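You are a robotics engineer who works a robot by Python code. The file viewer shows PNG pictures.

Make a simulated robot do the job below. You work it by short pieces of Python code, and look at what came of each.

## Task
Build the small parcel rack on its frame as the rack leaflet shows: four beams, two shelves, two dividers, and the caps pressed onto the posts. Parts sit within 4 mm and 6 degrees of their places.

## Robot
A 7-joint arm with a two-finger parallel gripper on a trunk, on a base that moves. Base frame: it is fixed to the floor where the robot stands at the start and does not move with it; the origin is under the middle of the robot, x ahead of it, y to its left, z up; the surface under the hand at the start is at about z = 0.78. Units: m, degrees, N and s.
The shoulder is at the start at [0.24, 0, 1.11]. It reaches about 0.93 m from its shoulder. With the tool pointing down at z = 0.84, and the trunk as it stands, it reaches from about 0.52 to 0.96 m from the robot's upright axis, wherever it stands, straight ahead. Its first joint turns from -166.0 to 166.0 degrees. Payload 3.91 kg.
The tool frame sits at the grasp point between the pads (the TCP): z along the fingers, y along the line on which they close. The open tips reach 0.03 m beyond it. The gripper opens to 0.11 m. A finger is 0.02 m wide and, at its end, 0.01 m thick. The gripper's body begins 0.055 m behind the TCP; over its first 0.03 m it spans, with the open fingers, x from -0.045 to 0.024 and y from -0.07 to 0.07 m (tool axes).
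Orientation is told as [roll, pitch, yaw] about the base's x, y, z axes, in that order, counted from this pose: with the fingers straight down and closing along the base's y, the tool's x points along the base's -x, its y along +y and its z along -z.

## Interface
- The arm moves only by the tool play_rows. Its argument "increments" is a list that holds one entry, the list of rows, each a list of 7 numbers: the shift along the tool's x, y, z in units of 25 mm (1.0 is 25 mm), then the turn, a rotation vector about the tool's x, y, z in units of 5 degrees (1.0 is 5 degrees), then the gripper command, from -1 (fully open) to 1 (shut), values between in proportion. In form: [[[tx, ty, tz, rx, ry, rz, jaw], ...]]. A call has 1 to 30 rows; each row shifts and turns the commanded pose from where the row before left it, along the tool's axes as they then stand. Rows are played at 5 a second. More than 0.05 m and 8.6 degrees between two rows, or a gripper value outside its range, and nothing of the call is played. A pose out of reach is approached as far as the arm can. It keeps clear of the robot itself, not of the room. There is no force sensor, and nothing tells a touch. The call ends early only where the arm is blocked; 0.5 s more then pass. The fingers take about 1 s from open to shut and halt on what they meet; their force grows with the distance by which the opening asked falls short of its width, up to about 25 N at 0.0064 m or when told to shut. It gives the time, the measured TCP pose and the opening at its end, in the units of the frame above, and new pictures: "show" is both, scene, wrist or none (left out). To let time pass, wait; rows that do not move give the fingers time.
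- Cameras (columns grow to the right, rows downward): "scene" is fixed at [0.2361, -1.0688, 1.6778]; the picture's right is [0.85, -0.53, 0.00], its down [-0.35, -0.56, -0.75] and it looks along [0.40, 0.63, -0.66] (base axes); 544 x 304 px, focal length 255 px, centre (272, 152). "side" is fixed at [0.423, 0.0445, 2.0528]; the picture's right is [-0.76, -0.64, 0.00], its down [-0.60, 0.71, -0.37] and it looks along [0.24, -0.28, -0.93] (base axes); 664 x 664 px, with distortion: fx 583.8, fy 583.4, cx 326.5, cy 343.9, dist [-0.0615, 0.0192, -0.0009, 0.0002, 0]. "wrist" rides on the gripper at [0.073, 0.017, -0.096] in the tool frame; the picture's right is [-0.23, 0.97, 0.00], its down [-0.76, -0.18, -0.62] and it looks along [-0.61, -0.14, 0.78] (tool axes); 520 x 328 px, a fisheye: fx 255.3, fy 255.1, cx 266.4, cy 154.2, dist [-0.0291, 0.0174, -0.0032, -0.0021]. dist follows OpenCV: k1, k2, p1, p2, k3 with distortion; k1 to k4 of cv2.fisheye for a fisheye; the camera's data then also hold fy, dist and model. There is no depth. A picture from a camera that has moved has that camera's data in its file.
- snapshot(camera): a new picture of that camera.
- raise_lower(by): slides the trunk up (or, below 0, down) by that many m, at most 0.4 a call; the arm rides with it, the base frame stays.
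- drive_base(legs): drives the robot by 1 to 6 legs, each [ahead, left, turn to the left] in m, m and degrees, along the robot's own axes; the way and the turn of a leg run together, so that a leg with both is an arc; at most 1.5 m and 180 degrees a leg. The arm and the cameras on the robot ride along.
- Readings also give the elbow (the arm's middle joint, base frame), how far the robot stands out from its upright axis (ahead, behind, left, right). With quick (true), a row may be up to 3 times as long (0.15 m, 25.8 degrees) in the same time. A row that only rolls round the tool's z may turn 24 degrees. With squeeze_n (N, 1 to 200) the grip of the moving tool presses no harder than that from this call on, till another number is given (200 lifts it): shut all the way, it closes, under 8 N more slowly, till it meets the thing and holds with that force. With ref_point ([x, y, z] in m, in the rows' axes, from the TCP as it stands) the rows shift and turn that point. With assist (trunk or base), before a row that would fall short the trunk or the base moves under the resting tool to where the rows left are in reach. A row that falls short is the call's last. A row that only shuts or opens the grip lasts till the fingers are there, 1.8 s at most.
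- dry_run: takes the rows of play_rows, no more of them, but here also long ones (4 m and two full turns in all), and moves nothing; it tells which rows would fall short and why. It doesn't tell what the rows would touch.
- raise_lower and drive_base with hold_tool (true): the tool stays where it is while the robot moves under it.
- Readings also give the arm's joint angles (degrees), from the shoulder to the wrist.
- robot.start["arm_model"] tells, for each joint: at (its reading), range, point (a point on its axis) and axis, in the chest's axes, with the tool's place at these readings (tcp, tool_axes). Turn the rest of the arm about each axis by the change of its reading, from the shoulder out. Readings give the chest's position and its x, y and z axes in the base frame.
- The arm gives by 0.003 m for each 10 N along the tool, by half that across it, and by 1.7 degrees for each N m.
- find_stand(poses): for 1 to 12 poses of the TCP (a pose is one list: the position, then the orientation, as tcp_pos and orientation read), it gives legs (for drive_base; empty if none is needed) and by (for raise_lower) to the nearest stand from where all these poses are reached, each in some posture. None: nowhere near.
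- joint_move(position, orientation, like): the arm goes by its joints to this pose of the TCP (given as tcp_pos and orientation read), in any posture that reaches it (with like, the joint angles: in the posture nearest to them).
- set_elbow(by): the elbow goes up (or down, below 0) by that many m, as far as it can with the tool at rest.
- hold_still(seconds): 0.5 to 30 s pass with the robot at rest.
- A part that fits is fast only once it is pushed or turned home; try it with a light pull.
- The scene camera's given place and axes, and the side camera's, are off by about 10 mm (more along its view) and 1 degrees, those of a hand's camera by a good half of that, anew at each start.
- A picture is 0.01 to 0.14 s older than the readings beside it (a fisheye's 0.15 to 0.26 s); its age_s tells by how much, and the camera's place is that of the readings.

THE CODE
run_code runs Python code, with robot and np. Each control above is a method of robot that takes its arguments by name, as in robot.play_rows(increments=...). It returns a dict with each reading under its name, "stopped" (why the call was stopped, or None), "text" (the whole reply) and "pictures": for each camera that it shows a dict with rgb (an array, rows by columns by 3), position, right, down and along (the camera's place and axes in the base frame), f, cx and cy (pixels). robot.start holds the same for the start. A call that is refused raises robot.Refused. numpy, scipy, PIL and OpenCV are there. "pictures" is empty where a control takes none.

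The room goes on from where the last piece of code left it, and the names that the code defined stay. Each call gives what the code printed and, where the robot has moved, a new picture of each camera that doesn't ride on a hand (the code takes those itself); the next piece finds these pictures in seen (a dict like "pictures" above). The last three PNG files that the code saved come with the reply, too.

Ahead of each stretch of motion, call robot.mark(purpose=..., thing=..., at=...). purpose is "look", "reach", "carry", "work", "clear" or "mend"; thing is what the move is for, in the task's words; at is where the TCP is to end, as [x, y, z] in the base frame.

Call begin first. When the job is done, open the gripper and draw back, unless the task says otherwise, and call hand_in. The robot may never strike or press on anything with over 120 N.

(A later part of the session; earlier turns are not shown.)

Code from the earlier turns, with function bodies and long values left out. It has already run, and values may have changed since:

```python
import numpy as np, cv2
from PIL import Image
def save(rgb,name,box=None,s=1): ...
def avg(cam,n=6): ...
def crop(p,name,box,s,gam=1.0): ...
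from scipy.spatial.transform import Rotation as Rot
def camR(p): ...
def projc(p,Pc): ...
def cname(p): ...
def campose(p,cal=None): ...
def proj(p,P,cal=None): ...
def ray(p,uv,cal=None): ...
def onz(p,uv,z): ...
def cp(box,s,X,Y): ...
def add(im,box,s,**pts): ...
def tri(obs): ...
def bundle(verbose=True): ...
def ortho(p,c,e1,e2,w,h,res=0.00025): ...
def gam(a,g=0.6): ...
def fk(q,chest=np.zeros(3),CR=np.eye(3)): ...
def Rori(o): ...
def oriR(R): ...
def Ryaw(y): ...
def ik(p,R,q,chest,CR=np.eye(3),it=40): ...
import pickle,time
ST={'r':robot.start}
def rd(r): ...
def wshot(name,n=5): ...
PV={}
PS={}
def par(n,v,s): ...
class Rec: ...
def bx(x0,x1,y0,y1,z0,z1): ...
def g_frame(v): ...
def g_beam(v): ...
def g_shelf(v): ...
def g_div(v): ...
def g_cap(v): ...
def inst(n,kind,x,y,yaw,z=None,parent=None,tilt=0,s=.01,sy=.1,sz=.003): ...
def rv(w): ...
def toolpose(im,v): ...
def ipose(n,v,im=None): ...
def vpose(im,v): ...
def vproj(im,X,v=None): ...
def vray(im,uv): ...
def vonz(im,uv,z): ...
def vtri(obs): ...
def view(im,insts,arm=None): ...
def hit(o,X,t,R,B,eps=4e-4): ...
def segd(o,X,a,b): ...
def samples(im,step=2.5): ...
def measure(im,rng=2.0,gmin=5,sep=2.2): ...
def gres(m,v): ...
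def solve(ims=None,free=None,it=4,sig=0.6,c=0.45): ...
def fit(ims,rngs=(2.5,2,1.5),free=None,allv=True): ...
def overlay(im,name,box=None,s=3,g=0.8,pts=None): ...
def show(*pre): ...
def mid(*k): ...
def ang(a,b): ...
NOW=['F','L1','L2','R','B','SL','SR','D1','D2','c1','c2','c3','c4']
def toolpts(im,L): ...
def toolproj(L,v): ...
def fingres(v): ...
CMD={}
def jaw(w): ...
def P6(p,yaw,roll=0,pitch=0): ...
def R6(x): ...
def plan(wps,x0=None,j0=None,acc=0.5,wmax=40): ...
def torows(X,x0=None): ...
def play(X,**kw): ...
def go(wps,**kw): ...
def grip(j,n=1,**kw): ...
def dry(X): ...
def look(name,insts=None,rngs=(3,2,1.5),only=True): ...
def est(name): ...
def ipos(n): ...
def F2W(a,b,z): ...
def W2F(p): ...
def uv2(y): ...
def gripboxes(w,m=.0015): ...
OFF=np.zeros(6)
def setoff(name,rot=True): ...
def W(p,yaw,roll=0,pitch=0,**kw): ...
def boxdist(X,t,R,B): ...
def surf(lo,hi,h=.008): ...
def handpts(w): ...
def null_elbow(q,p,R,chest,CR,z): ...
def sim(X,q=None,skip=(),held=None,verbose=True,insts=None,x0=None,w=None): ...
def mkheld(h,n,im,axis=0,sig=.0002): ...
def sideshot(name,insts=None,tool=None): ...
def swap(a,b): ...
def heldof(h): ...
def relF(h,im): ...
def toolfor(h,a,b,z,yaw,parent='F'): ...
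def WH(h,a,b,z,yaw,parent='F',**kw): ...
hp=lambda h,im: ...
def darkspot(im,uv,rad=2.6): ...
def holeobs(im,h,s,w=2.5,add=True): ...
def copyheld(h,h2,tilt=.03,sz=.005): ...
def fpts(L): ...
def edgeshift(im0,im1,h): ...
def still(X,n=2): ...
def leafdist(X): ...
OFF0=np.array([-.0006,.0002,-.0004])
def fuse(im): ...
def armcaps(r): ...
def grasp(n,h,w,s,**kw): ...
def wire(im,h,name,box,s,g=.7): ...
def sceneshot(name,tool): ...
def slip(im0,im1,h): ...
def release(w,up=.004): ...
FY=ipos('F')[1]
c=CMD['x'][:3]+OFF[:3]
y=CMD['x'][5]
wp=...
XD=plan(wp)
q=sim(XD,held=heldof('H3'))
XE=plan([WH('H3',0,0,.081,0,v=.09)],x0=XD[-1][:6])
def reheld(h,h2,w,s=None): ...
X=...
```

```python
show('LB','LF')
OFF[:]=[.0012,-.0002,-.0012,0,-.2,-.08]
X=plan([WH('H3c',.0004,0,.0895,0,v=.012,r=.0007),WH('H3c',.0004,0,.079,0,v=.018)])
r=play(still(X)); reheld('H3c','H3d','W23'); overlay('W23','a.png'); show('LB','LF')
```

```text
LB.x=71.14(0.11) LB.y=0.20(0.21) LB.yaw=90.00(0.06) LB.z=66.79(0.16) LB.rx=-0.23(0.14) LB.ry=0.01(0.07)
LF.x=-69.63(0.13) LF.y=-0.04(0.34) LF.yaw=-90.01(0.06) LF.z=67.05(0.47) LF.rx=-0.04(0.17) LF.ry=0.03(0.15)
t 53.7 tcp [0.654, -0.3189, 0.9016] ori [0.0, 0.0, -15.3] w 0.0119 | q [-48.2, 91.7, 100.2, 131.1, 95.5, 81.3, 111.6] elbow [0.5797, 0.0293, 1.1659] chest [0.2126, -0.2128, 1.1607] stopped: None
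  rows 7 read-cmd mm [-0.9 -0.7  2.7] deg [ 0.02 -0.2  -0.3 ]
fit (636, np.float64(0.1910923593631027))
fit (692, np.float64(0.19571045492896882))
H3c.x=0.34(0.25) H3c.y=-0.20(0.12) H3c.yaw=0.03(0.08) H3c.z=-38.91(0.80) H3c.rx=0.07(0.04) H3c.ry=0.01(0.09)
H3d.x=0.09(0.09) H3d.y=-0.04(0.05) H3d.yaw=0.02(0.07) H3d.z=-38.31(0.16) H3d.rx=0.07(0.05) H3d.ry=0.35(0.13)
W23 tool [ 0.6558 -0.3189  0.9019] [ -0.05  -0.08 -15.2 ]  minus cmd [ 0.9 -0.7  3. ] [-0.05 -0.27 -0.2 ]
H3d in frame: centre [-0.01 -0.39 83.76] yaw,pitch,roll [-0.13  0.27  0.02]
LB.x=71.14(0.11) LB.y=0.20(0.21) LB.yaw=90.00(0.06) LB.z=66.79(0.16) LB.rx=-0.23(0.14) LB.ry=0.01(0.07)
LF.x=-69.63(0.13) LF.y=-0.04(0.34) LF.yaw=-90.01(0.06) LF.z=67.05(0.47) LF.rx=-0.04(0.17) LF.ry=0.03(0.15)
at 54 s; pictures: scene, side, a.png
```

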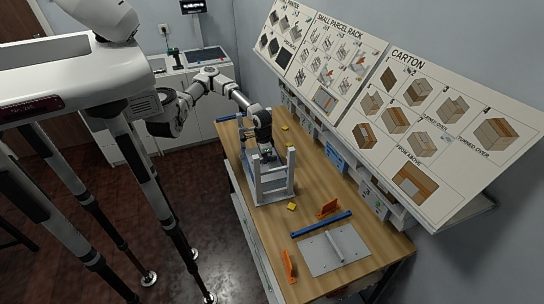

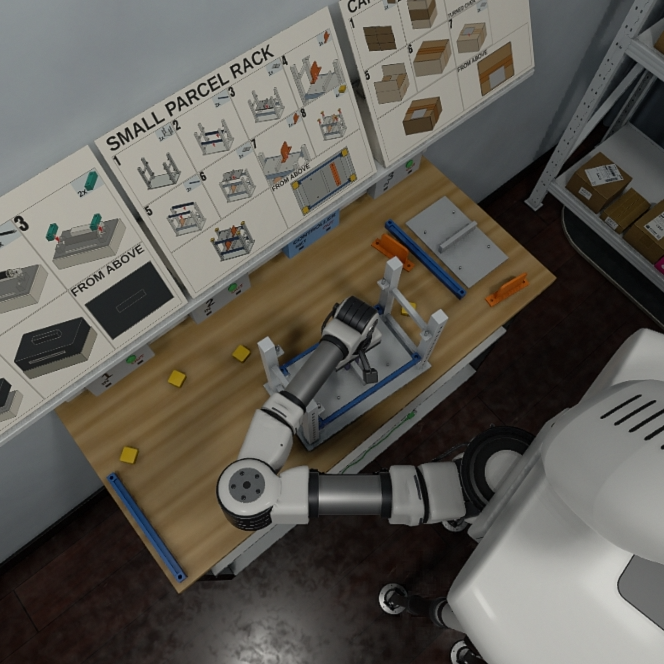

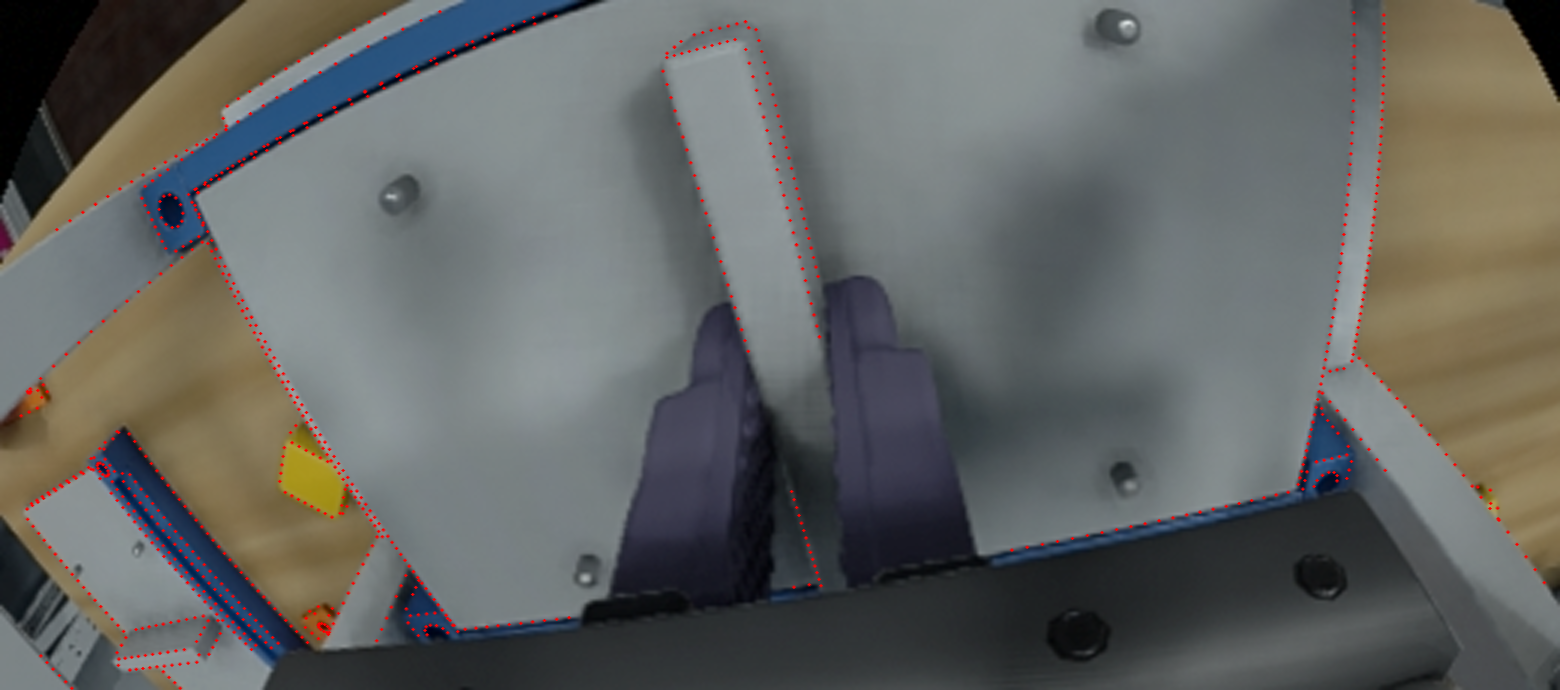

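```python
t,R=ipose('H3',PV,'W20')
def onpart(im,h,uv,z):
    t,R=ipose(h,PV,im); o,d=vray(im,uv); o=(o-t)@R; d=d@R; return (o+d*((z-o[2])/d[:,2])[:,None]).squeeze()
base=[cp((0,0),3,*u) for u in[(408,187),(1108,25),(1121,471),(587,563)]]; tip=[cp((0,0),3,*u) for u in[(392,200),(1127,27),(1130,487),(587,577)]]
print(onpart('W20','H3',base,PV['s_t'])*1000)
for h in(.006,.008): print(onpart('W20','H3',tip,PV['s_t']+h)*1000)
print(onpart('S0','SR',[cp((365,185),8,*u) for u in[(708,217),(481,380),(989,491),(762,660)]],PV['s_t']+.005)*1000)
def pinpts(h,im,pb=.065,r=.0025,zs=(0,.007)):
    t,R=ipose(h,PV,im); th=np.arange(10)*np.pi/5
    return t+np.array([[sa*.05+r*np.cos(a),sb*pb+r*np.sin(a),PV['s_t']+z] for sa in(-1,1) for sb in(-1,1) for z in zs for a in th])@R.T
L=[overlay('W21','a.png',(x-15,y-9,x+15,y+15),20,.8,pinpts('H3b','W21')) for x,y in[(133,62),(372,9),(375,157),(196,187)]]
Image.fromarray(np.vstack([np.hstack(L[:2]),np.hstack(L[2:])])).save('a.png')
inst('LS','shelf',0,-.0004,-.1,z=.0832,parent='F',tilt=.004,s=.0012,sy=.006,sz=.0015); swap('H3d','LS')
OFF[:]=[*OFF0,0,0,0]; show('D1','d_')
XA,x=release(.04,.004)
c,y=ipos('D1')
wp=[W(F2W(0,0,.335),FY,v=.2,r=.04),W(F2W(.045,-.24,.335),-8,v=.22,r=.05),W(F2W(.125,-.275,.13),y,roll=0,pitch=-8,v=.2,r=.03),W(c+[0,0,.10],y,v=.12,r=.01),W(c+[0,0,.066],y,v=.07)]
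XB=plan(wp,x0=x,j0=jaw(.04)); sim(np.vstack([XA,XB])); dry(np.vstack([XA,XB])); print(W2F(c))
```

```text
[[-50.0125 -64.2616   5.2344]
 [-49.2937  64.6747   5.2344]
 [ 50.4502  64.9513   5.2344]
 [ 50.5103 -66.147    5.2344]]
[[-49.7718 -64.9004  11.2344]
 [-49.6403  65.7757  11.2344]
 [ 50.3002  65.171   11.2344]
 [ 49.551  -64.4151  11.2344]]
[[-50.0812 -63.5947  13.2344]
 [-49.9518  64.9568  13.2344]
 [ 48.3639  64.362   13.2344]
 [ 47.6268 -63.1173  13.2344]]
[[-48.5889 -64.7698  10.2344]
 [ 50.8583 -64.0111  10.2344]
 [-48.9537  64.7486  10.2344]
 [ 49.6267  64.81    10.2344]]
D1.x=772.45(0.48) D1.y=-639.03(0.54) D1.yaw=-0.18(0.15)
d_L=60.00(0.28) d_w=13.25(0.17) d_t=4.95(0.28) d_pl=39.50(0.23) d_pw=2.80(0.10) d_h=65.28(0.63) d_p=49.65(0.10) d_r=3.65(0.07)
sim rows 25 ik err 0.0000 q end [  9.06  87.97 104.88  68.07  86.25  75.46 102.87   1.14] min [-50.   88.   72.3  68.1  65.7  75.5  85.1   1.1] max [  9.1 110.5 104.9 131.8  95.2  94.5 114.2   1.3]
  near: fing-LS -5@0, wrist-leaf 4@21, fore-F 4@24, fore-leaf 8@21, fing-D1 16@22, fing-R 23@24, fing-F 35@12, body-F 38@16
dry: every row is in reach
[ 0.1957 -0.2792  0.    ]
at 54 s; pictures: scene, side, a.png
```

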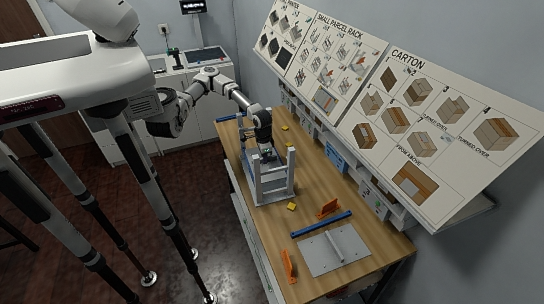

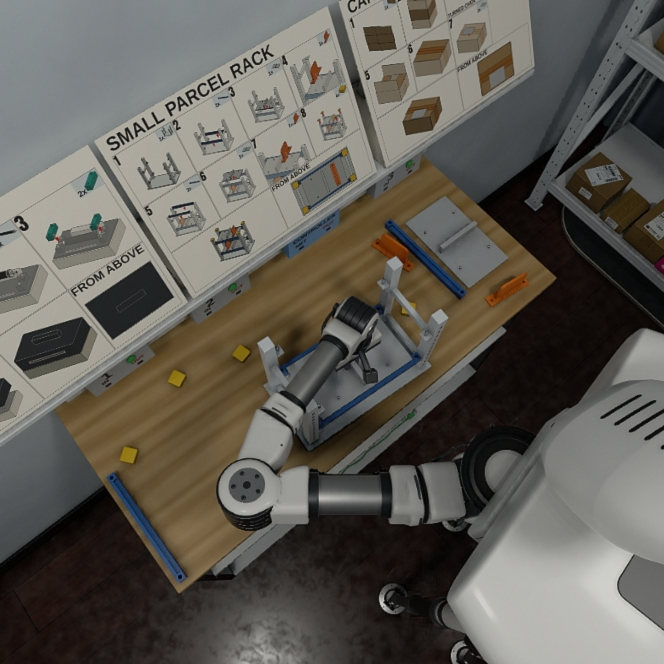

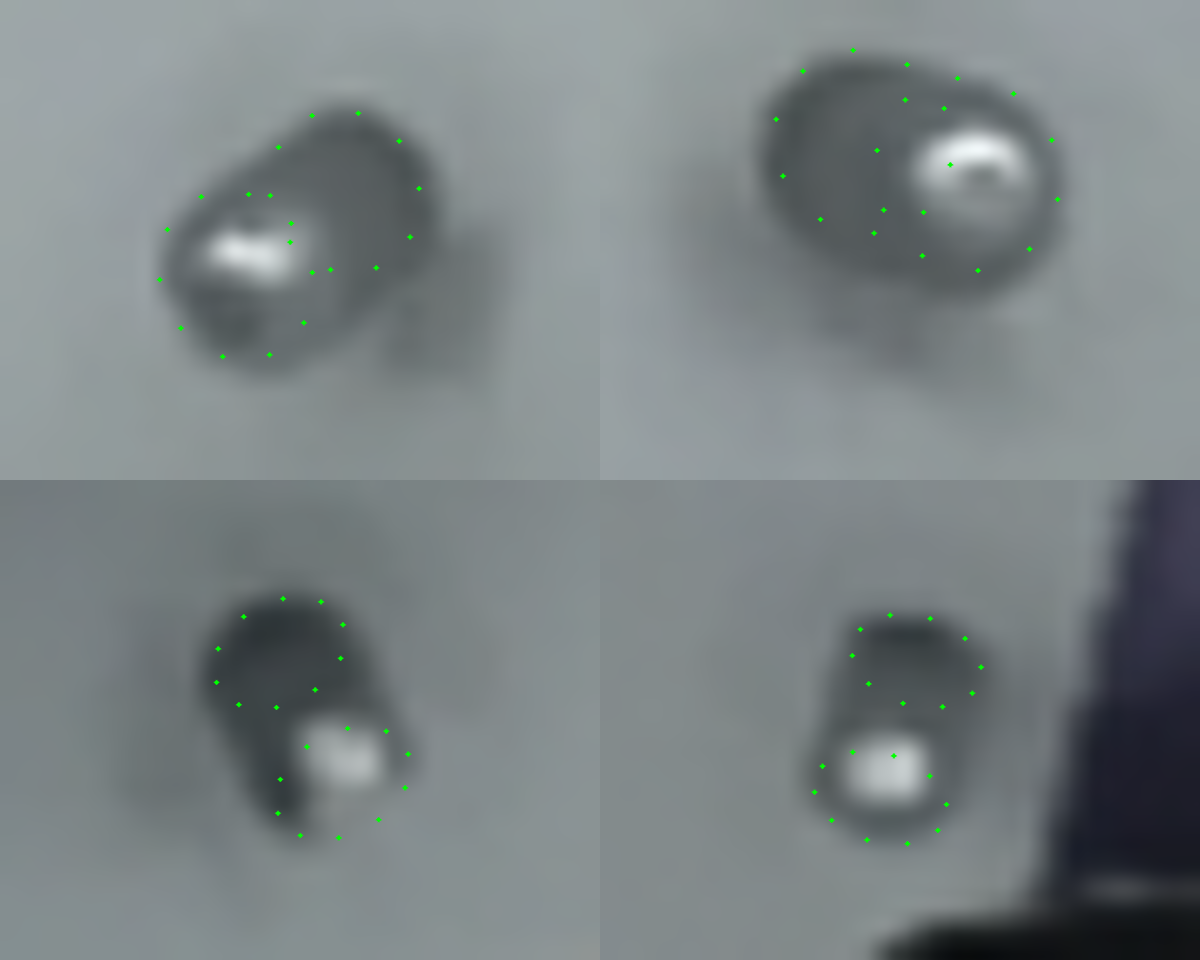

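```python
ax=uv2(y)
wp=[W(F2W(0,0,.335),FY,v=.2,r=.04),W(F2W(.045,-.27,.335),-6,v=.22,r=.05),W(c-ax*.085+[0,0,.17],y,v=.18)]
XB=plan(wp,x0=x,j0=jaw(.04)); q=sim(np.vstack([XA[1:],XB]))
XC=plan([W(c-ax*.045+[0,0,.085],y,v=.12,r=.03),W(c+[0,0,.066],y,v=.08)],x0=XB[-1][:6],j0=jaw(.04))
r=ST['r'];chest=np.array(r['chest position']); CR=np.array(r['chest axes']).T
for z in(1.24,1.27,1.3):
    q2=null_elbow(q,XB[-1][:3],R6(XB[-1]),chest,CR,z); print(z,q2.round(0)); sim(XC,q2,x0=XB[-1][:6])
```

```text
sim rows 19 ik err 0.0000 q end [ 4.93 98.09 99.36 87.99 81.47 81.04 88.2   1.21] min [-50.   91.7  72.4  88.   65.6  81.   87.4   1.2] max [  4.9 110.5 100.1 131.8  95.2  94.6 114.1   1.3]
  near: fing-LS 2@0, fore-F 35@0, wrist-leaf 37@18, fing-F 37@11
1.24 [  6. 104. 106.  88.  75.  75.  90.]
sim rows 8 ik err 0.0000 q end [ 10.53  92.41 111.81  68.07  79.15  70.82 103.49   1.16] min [  6.4  92.4 106.5  68.1  75.5  70.6  90.    1.2] max [ 10.5 103.1 111.8  87.3  79.4  74.6 103.5   1.2]
  near: fore-F 14@7, fing-D1 17@5, wrist-leaf 22@2, fing-R 23@7, fore-leaf 28@2
1.27 [  8. 109. 112.  88.  68.  70.  91.]
sim rows 8 ik err 0.0000 q end [ 12.38  96.35 118.39  68.08  72.29  66.61 104.64   1.18] min [  8.5  96.3 113.1  68.1  68.9  65.8  91.8   1.2] max [ 12.4 108.6 118.4  87.3  72.6  69.1 104.6   1.3]
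  near: fing-D1 17@5, fore-F 21@7, wrist-leaf 22@2, fing-R 23@7, fore-leaf 27@7
1.3 [  8. 109. 112.  88.  68.  70.  91.]
sim rows 8 ik err 0.0000 q end [ 12.38  96.35 118.39  68.08  72.29  66.61 104.64   1.18] min [  8.5  96.3 113.1  68.1  68.9  65.8  91.8   1.2] max [ 12.4 108.6 118.4  87.3  72.6  69.1 104.6   1.3]
  near: fing-D1 17@5, fore-F 21@7, wrist-leaf 22@2, fing-R 23@7, fore-leaf 27@7
at 54 s; pictures: none, as the robot has not moved
```

```python
wp=[W(F2W(0,0,.335),FY,v=.2,r=.04),W(F2W(.045,-.27,.335),-6,v=.22,r=.05),W(c-ax*.082+[0,0,.118],y,v=.18)]
XB=plan(wp,x0=x,j0=jaw(.04)); q=sim(np.vstack([XA[1:],XB]))
robot.mark(purpose='clear',thing='lower shelf',at=[float(u) for u in x[:3]])
play(XA); look('W24'); fit(['W24'],(2,1.5)); show('LS')
robot.mark(purpose='reach',thing='lower divider',at=[float(u) for u in c+[0,0,.066]])
r=play(XB)
r=rd(robot.set_elbow(by=float(np.clip(1.27-r['elbow'][2],.02,.12))))
look('W25'); est('W25'); sideshot('S18'); overlay('W25','a.png'); overlay('S18','b.png',(240,200,520,460),4.5);
```

```text
sim rows 21 ik err 0.0000 q end [  5.66  93.93 102.75  86.73  85.23  77.53  88.36   1.18] min [-50.   91.7  72.   86.7  65.5  77.5  87.    1.2] max [  5.7 110.5 102.8 131.8  95.2  94.7 114.4   1.3]
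  near: fing-LS 2@0, fore-F 35@0, fing-F 37@11
t 54.6 tcp [0.6547, -0.3181, 0.903] ori [0.0, 0.0, -15.3] w 0.0396 | q [-48.3, 91.8, 100.0, 131.3, 95.4, 81.3, 111.5] elbow [0.5794, 0.032, 1.1674] chest [0.2128, -0.2127, 1.1605] stopped: None
  rows 2 read-cmd mm [-0.2  0.1  0.1] deg [ 0.02 -0.2  -0.3 ]
fit (824, np.float64(0.23049882491781676))
fit (26061, np.float64(0.11805386239667325))
LS.x=-0.66(0.13) LS.y=-0.01(0.12) LS.yaw=-0.11(0.07) LS.z=83.58(0.18) LS.rx=0.10(0.05) LS.ry=0.05(0.10)
t 59.1 tcp [0.6888, -0.6379, 0.8971] ori [0.3, 0.1, -0.5] w 0.0396 | q [5.7, 93.2, 102.1, 86.6, 85.9, 78.4, 88.5] elbow [0.6671, -0.2883, 1.1726] chest [0.2126, -0.2128, 1.161] stopped: None
  rows 20 read-cmd mm [-2.3  1.1 -1.1] deg [ 0.3   0.1  -0.32]
t 60.3 tcp [0.6892, -0.6378, 0.8975] ori [0.2, 0.0, -0.5] w 0.0396 | q [13.0, 110.6, 123.5, 86.7, 64.0, 60.5, 93.6] elbow [0.6422, -0.321, 1.2648] chest [0.2137, -0.2126, 1.1591] stopped: None
fit (679, np.float64(0.26303347282589395))
W25 tool [ 0.69   -0.6379  0.8968] [ 0.07  0.02 -0.47]  minus cmd [-1.   1.  -1.4] [ 0.07  0.02 -0.29]
at 60 s; pictures: scene, side, a.png, b.png
```

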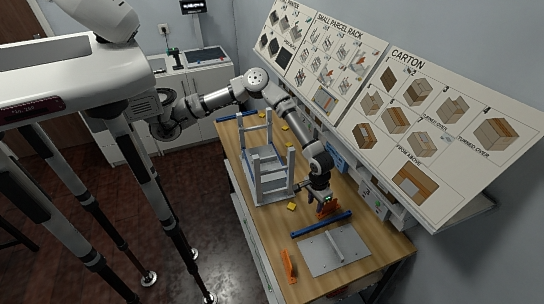

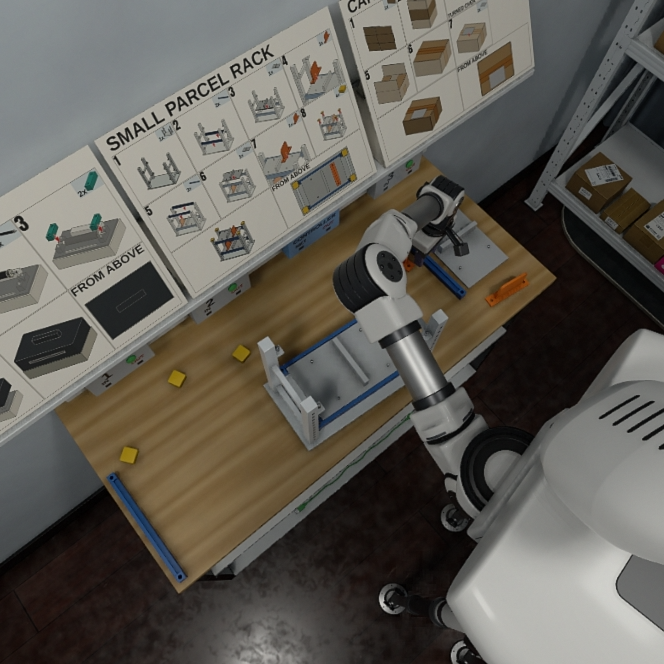

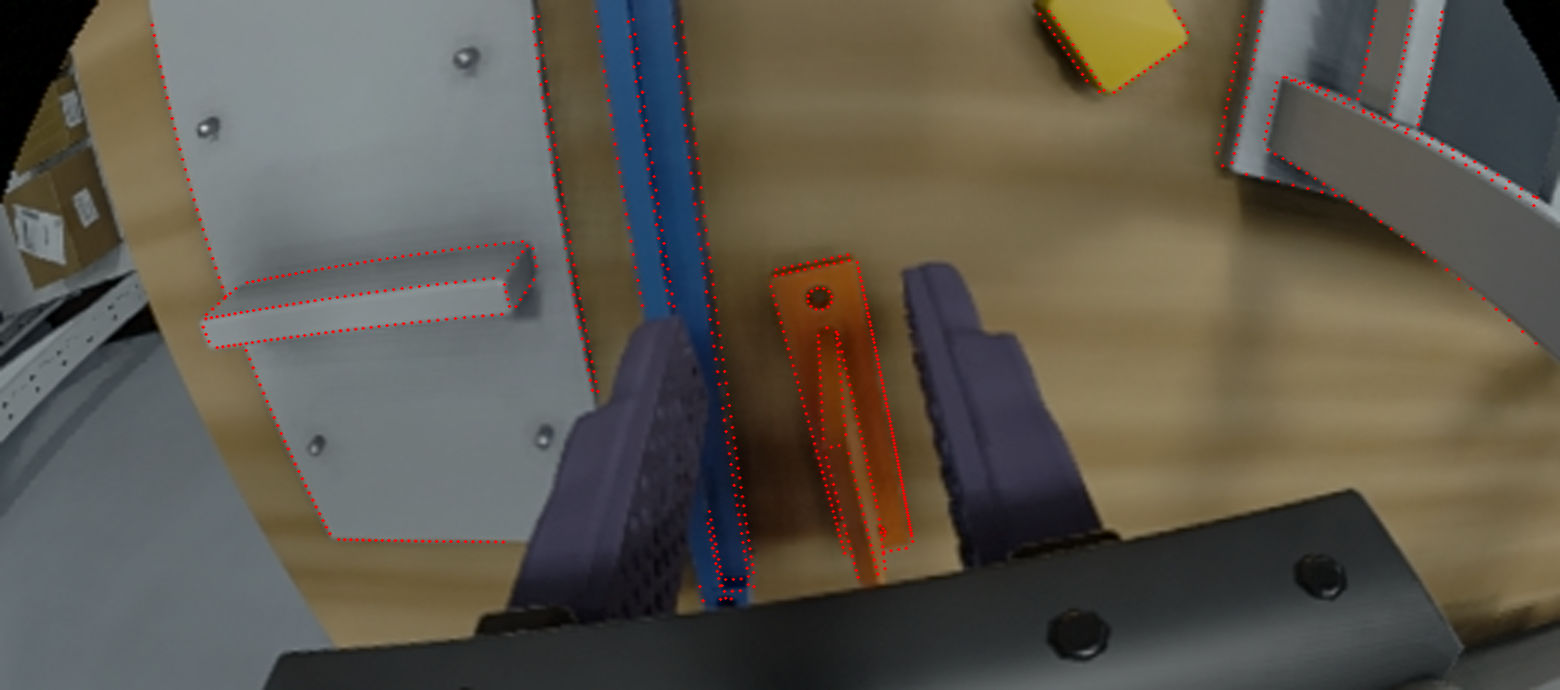

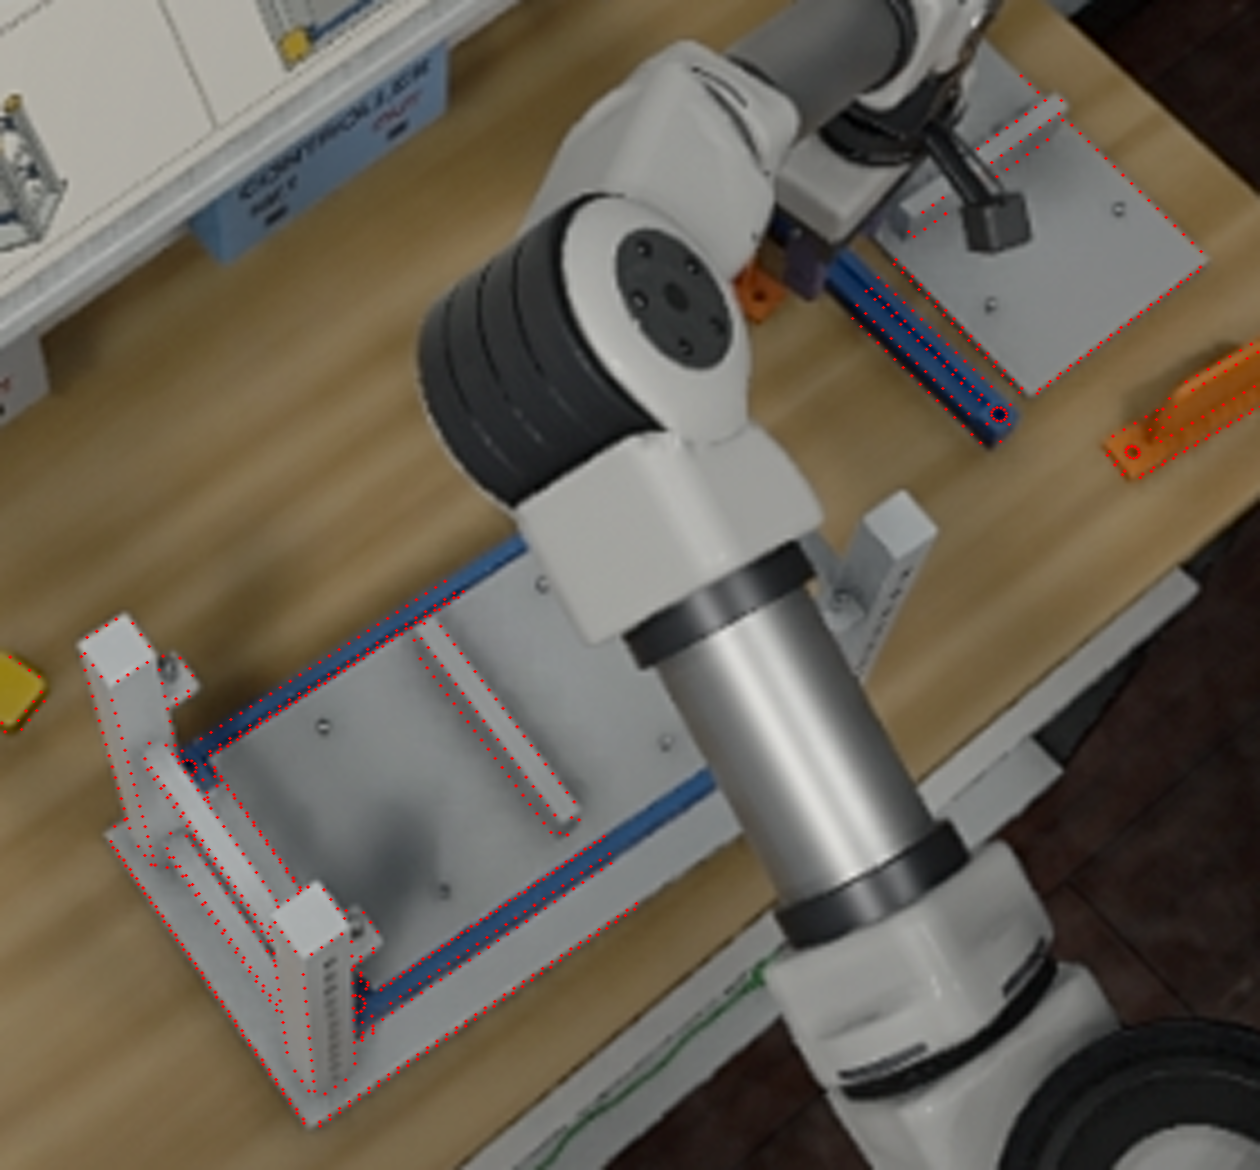

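```python
t0=time.time(); fit(['W25','S18'],(2,1.5)); print(time.time()-t0); show('D1','d_','R.','SR','LS')
c,y=ipos('D1'); ax=uv2(y); OFF[:]=[-.0008,.0006,-.001,0,0,-.25]
XC=plan([W(c-ax*.045+[0,0,.078],y,v=.1,r=.025),W(c+[0,0,.066],y,v=.07)]); sim(XC)
r=play(still(XC)); look('W26'); pt,Rt=est('W26'); t,R=ipose('D1',PV); print('tool in divider',(pt-t)@R*1000); overlay('W26','a.png');
```

```text
fit (27346, np.float64(0.11863713313145717))
6.216336965560913
D1.x=772.53(0.40) D1.y=-640.02(0.39) D1.yaw=-0.28(0.11)
d_L=60.22(0.24) d_w=13.02(0.11) d_t=4.22(0.18) d_pl=39.59(0.22) d_pw=2.81(0.08) d_h=64.64(0.56) d_p=49.76(0.09) d_r=3.68(0.06)
R.x=704.06(0.41) R.y=-677.96(0.40) R.yaw=-9.74(0.05)
SR.x=674.16(0.47) SR.y=-777.26(0.48) SR.yaw=78.14(0.06)
LS.x=-0.63(0.12) LS.y=-0.03(0.10) LS.yaw=-0.10(0.06) LS.z=83.79(0.17) LS.rx=0.11(0.05) LS.ry=0.06(0.10)
sim rows 7 ik err 0.0000 q end [ 15.02 100.5  125.68  68.14  64.43  62.34 106.51   1.2 ] min [ 13.  100.5 123.9  68.1  64.4  60.   94.3   1.2] max [ 15.  109.7 125.7  85.7  65.1  62.3 106.5   1.3]
  near: fing-D1 17@2, fing-R 23@6, fore-leaf 24@6, fore-F 28@6, wrist-leaf 36@2
t 62.1 tcp [0.7718, -0.641, 0.847] ori [0.1, -0.2, 0.0] w 0.0396 | q [14.1, 98.9, 122.9, 68.2, 67.8, 63.9, 105.0] elbow [0.6511, -0.3335, 1.2002] chest [0.2134, -0.2129, 1.1612] stopped: None
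  rows 9 read-cmd mm [-1.5 -0.4  0.4] deg [ 0.1  -0.2   0.03]
fit (616, np.float64(0.19644939206460427))
W26 tool [ 0.7702 -0.6406  0.8478] [ 0.14 -0.2   0.01]  minus cmd [-3.1  0.1  1.2] [ 0.14 -0.2   0.05]
tool in divider [-2.2817 -0.5515 68.1966]
at 62 s; pictures: scene, side, a.png
```

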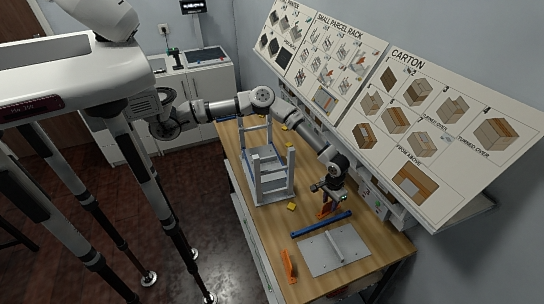

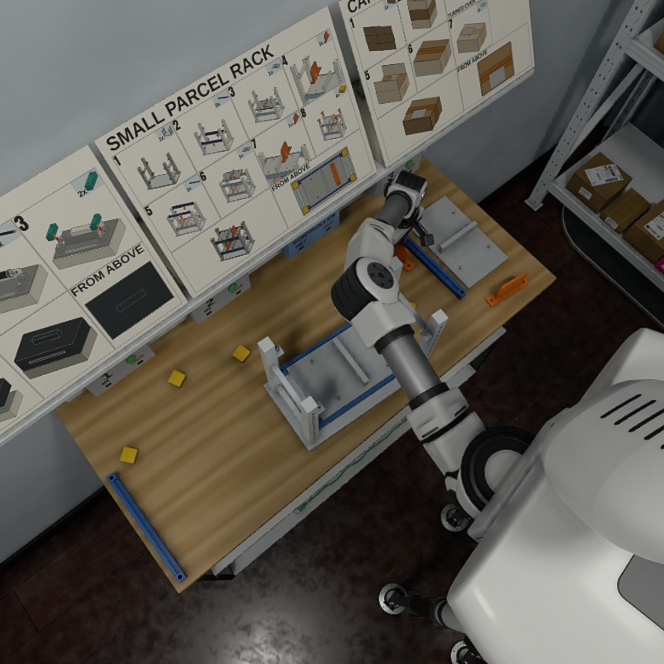

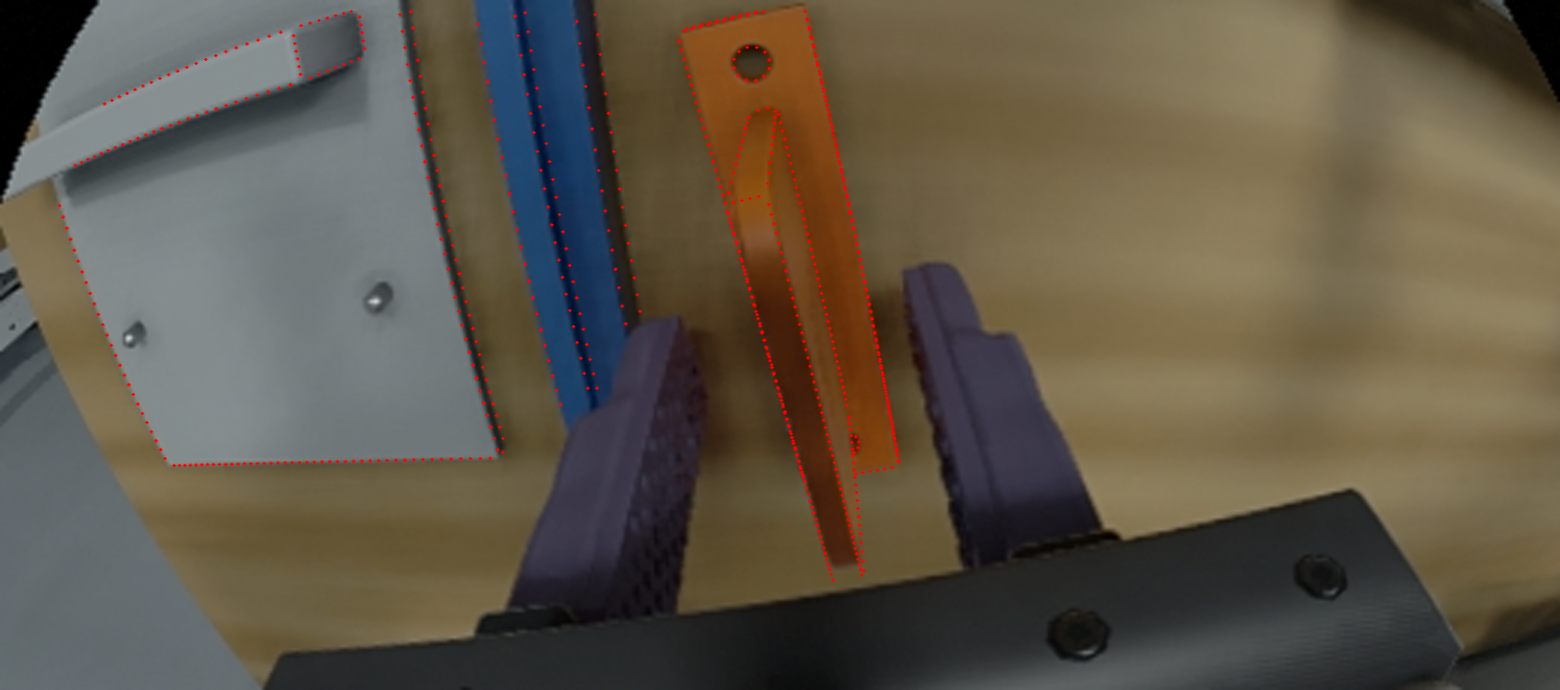

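```python
grasp('D1','H4','W27','S19')
OFF[:]=[*OFF0,0,0,0]; c=CMD['x'][:3]+OFF[:3]; y=CMD['x'][5]; ax=uv2(y); ZP=PV['s_t']
wp=[W(c+[0,0,.014]-ax*.004,y,v=.06,r=.007),W(c-ax*.085+[0,0.005,.04],y,v=.12,r=.03),W(F2W(.04,-.265,.365),-8,v=.22,r=.045),WH('H4',0,.0647,.215,0,'LS',v=.22,r=.06),WH('H4',0,.0647,.04,0,'LS',v=.18,r=.005),WH('H4',0,.0647,ZP+.016,0,'LS',v=.06)]
XD=plan(wp); q=sim(XD,held=heldof('H4')); dry(XD); overlay('W27','a.png');
```

```text
t 63.1 tcp [0.7718, -0.641, 0.8471] ori [0.0, -0.2, 0.0] w 0.0051 | q [14.1, 98.9, 122.9, 68.3, 67.8, 63.8, 105.0] elbow [0.651, -0.3352, 1.2009] chest [0.2134, -0.2129, 1.1612] stopped: None
  rows 1 read-cmd mm [-1.5 -0.4  0.5] deg [-0.   -0.2   0.03]
fit (347, np.float64(0.17486172841259662))
fit (29155, np.float64(0.11968503229087434))
H4.x=1.81(0.26) H4.y=-0.01(0.16) H4.yaw=-0.06(0.18) H4.z=-68.06(0.82) H4.rx=-0.02(0.09) H4.ry=0.15(0.11)
W27 tool [ 0.7712 -0.6403  0.8476] [ 0.05 -0.19  0.06]  minus cmd [-2.1  0.3  1. ] [ 0.05 -0.19  0.09]
sim rows 25 ik err 0.0000 q end [-59.33  84.8   88.24 131.65  92.87  94.85 122.52   1.13] min [-59.3  84.8  64.5  68.9  65.5  61.9  89.1   1.1] max [ 13.7 110.5 122.5 131.7  92.9 105.4 122.5   1.3]
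  near: held-R 15@2, held-LS 16@24, held-LF 20@24, fore-leaf 20@1, held-LB 21@24, wrist-leaf 23@1, held-F 24@12, fore-F 29@0, fing-R 32@0, body-F 34@24, cam-F 37@24
dry: every row is in reach
at 63 s; pictures: scene, side, a.png
```

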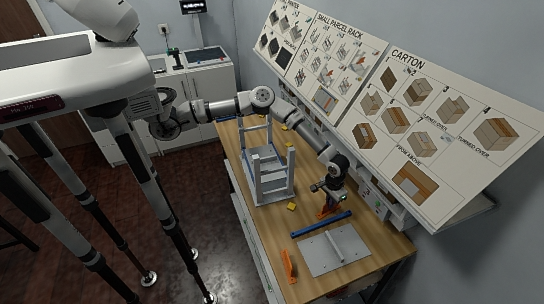

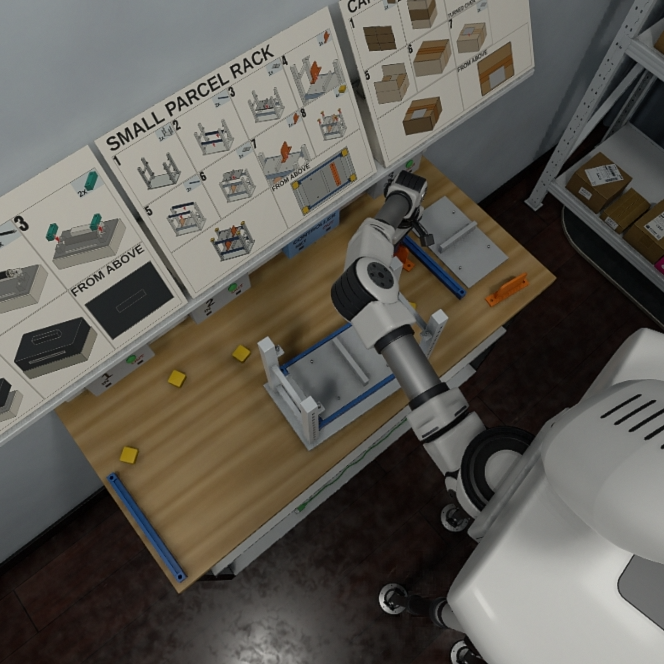

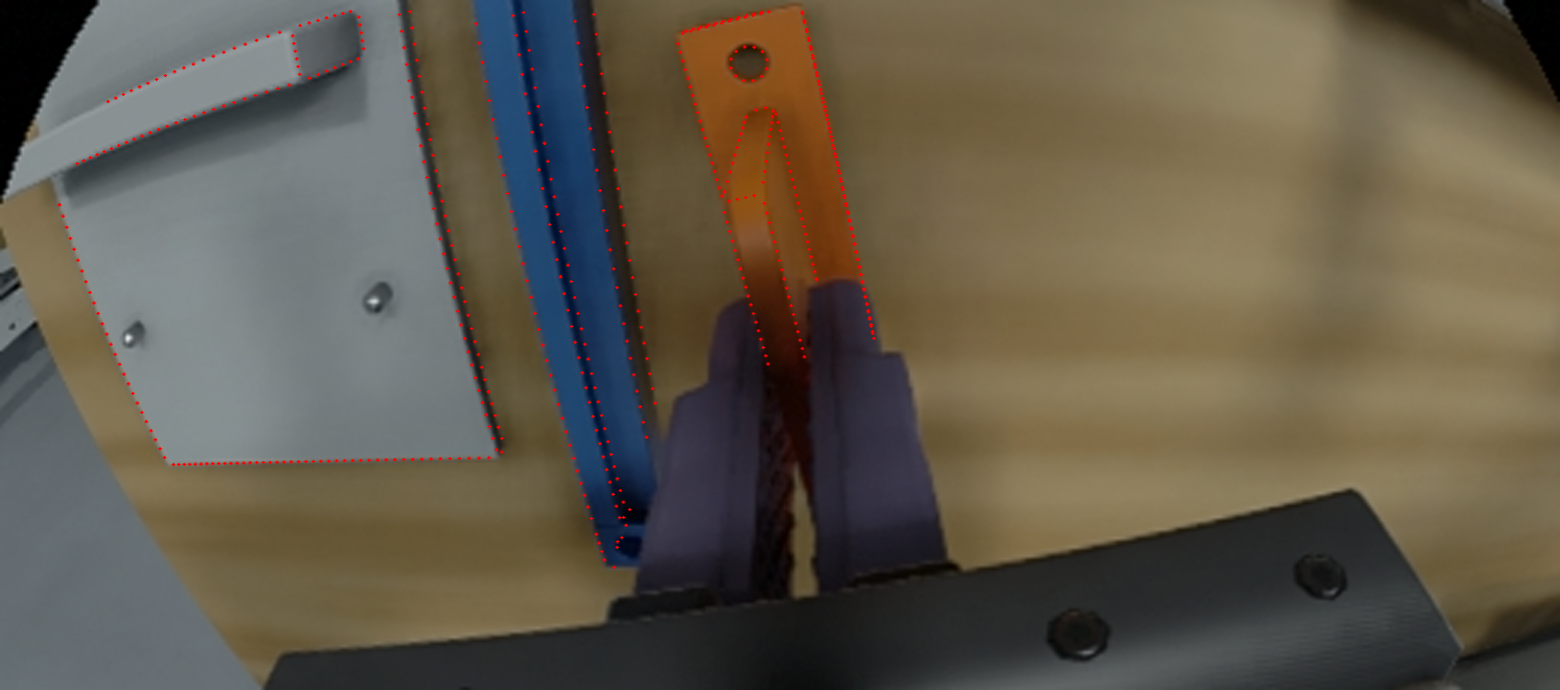

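```python
robot.mark(purpose='carry',thing='lower divider',at=[float(u) for u in toolfor('H4',0,.0647,ZP,0,'LS')[:3]])
r=play(still(XD))
def relP(h,im,par_):
    t,R=ipose(h,PV,im); t0,R0=ipose(par_,PV); Rl=R0.T@R; e=Rot.from_matrix(Rl).as_euler('ZYX',degrees=True)
    print(h,'in',par_,': centre',((t-t0)@R0*1000).round(2),'yaw,pitch,roll',e.round(2)); return (t-t0)@R0,Rl
copyheld('H4','H4b',tilt=.005,sz=.001); swap('H4','H4b'); look('W28',[k for k in NOW if k!='H4b']); view('W28',NOW)
fit(['W28'],(3,2,1.5),free=lambda k:k.startswith(('W28.','H4b.')),allv=False); show('H4'); est('W28'); relP('H4b','W28','LS')
def pinpts(h,im,pb=.0647,r=.0028,zs=(0,.007)):
    t,R=ipose(h,PV,im); th=np.arange(10)*np.pi/5
    return t+np.array([[sa*.0497+r*np.cos(a),sb*pb+r*np.sin(a),PV['s_t']+z] for sa in(-1,1) for sb in(-1,1) for z in zs for a in th])@R.T
overlay('W28','a.png'); overlay('W28','b.png',(220,0,290,60),16,.7,pinpts('LS','W28'));
```

```text
t 68.6 tcp [0.6707, -0.2573, 0.9541] ori [0.2, -0.1, -15.0] w 0.0051 | q [-59.1, 94.0, 91.7, 131.7, 88.4, 86.2, 122.0] elbow [0.5293, 0.0764, 1.183] chest [0.2123, -0.2119, 1.1592] stopped: None
  rows 27 read-cmd mm [-0.3 -1.2  0.8] deg [ 0.05 -0.03  0.03]
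fit (1092, np.float64(0.20692621943352252))
fit (1287, np.float64(0.20107439052897036))
H4.x=1.81(0.26) H4.y=-0.01(0.16) H4.yaw=-0.06(0.18) H4.z=-68.06(0.82) H4.rx=-0.02(0.09) H4.ry=0.15(0.11) H4b.x=1.31(0.10) H4b.y=-0.03(0.09) H4b.yaw=0.07(0.13) H4b.z=-67.76(0.57) H4b.rx=0.01(0.09) H4b.ry=0.19(0.27)
W28 tool [ 0.6707 -0.257   0.9549] [  0.18  -0.12 -14.87]  minus cmd [-0.3 -0.9  1.6] [ 0.02 -0.05  0.15]
H4b in LS : centre [ 0.15 63.8  23.47] yaw,pitch,roll [0.28 0.   0.07]
at 69 s; pictures: scene, side, a.png, b.png
```

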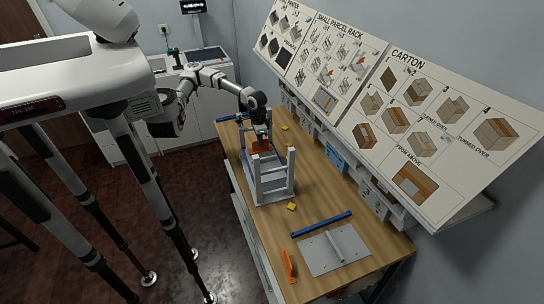

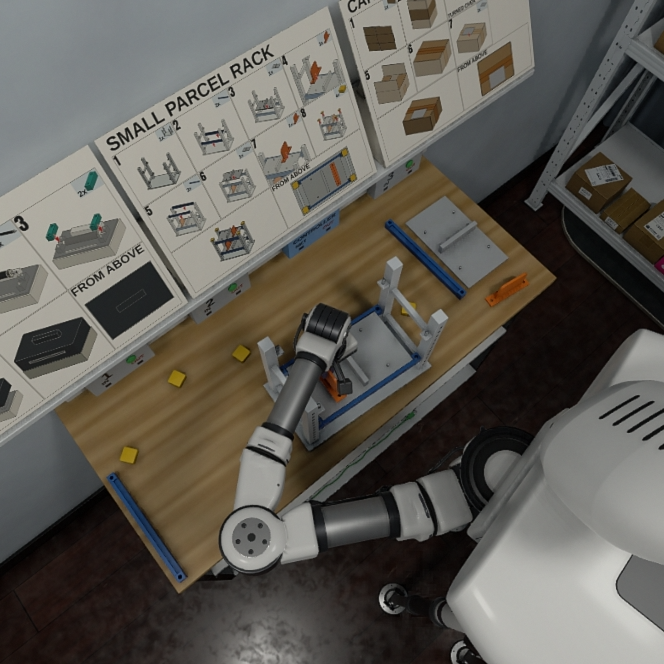

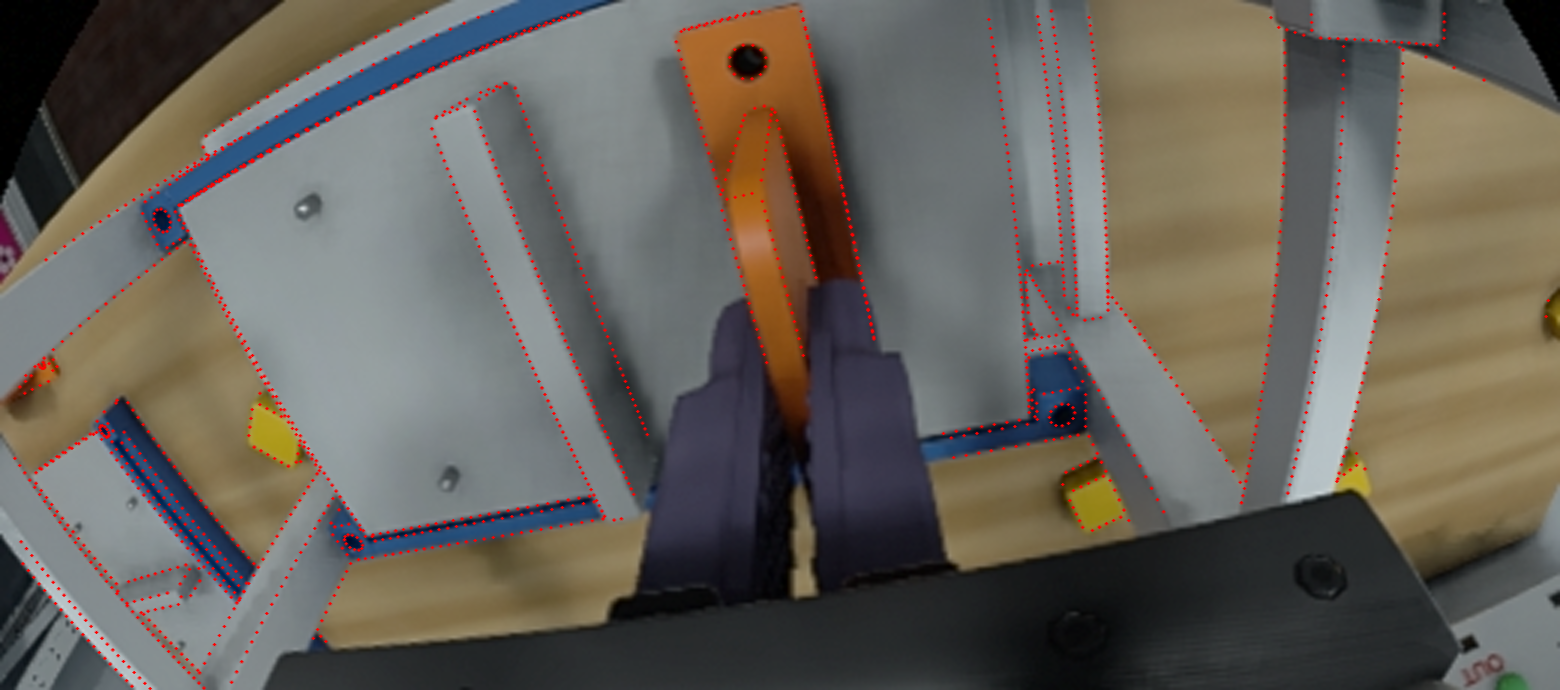

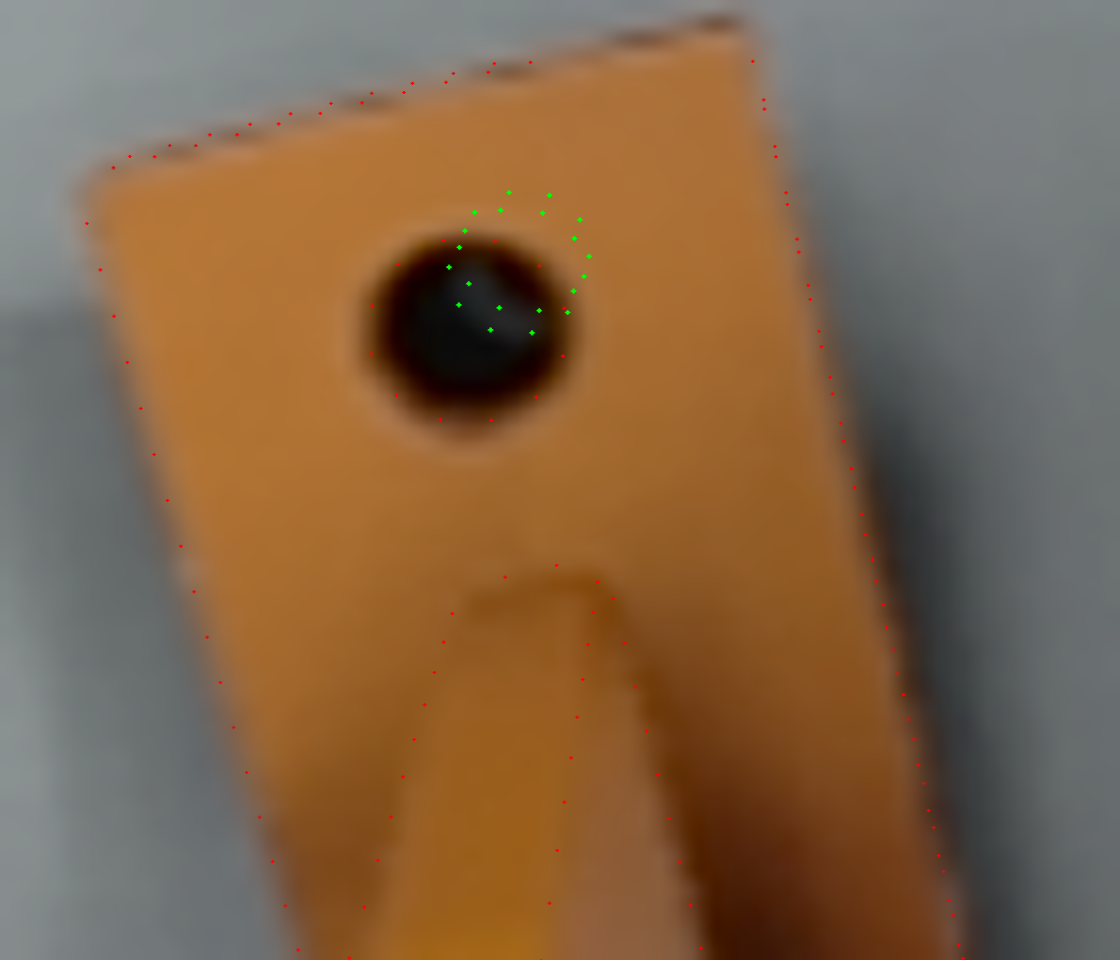

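```python
OFF[:]=[-.0002,-.0006,.0003,.05,-.05,.1]
X=plan([WH('H4b',0,.0647,ZP+.012,0,'LS',v=.02,r=.001),WH('H4b',0,.0647,ZP-.002,0,'LS',v=.018)])
r=play(still(X))
def relook(h,h2,w,par_,tilt=.02,sz=.003):
    copyheld(h,h2,tilt=tilt,sz=sz); swap(h,h2); p=wshot(w); p['cmd']=CMD['x'].copy(); fuse(w); view(w,[k for k in NOW if k!=h2])
    for i in range(3): PS[w+'.t%d'%i]=.0015
    fit([w],(3,2,1.5),free=lambda k:k.startswith(w+'.'),allv=False); view(w,NOW)
    fit([w],(3,2,1.5),free=lambda k:k.startswith((w+'.',h2+'.')),allv=False); show(h+'.',h2+'.'); est(w); return relP(h2,w,par_)
relook('H4b','H4c','W29','LS'); a=overlay('W29','b.png',(220,0,290,60),16,.7,pinpts('LS','W29')); overlay('W29','a.png');
```

```text
t 70.3 tcp [0.6701, -0.2562, 0.9366] ori [0.0, -0.3, -15.4] w 0.0051 | q [-59.3, 92.8, 94.3, 131.6, 90.9, 84.8, 122.8] elbow [0.5297, 0.077, 1.1733] chest [0.2118, -0.2119, 1.1593] stopped: None
  rows 8 read-cmd mm [-0.9 -0.9  2.3] deg [-0.12 -0.2  -0.15]
fit (1030, np.float64(0.1862657821296147))
fit (1200, np.float64(0.17873548798584643))
H4b.x=1.31(0.10) H4b.y=-0.03(0.09) H4b.yaw=0.07(0.13) H4b.z=-67.76(0.57) H4b.rx=0.01(0.09) H4b.ry=0.19(0.27)
H4c.x=1.26(0.22) H4c.y=-0.16(0.09) H4c.yaw=-0.09(0.14) H4c.z=-67.74(0.82) H4c.rx=-0.08(0.10) H4c.ry=0.91(0.51)
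W29 tool [ 0.671  -0.255   0.9369] [ -0.01  -0.25 -15.4 ]  minus cmd [-0.1  0.3  2.6] [-0.11 -0.15 -0.15]
H4c in LS : centre [-0.02 65.33  5.49] yaw,pitch,roll [-0.4   0.59 -0.21]
at 70 s; pictures: scene, side, b.png, a.png
```

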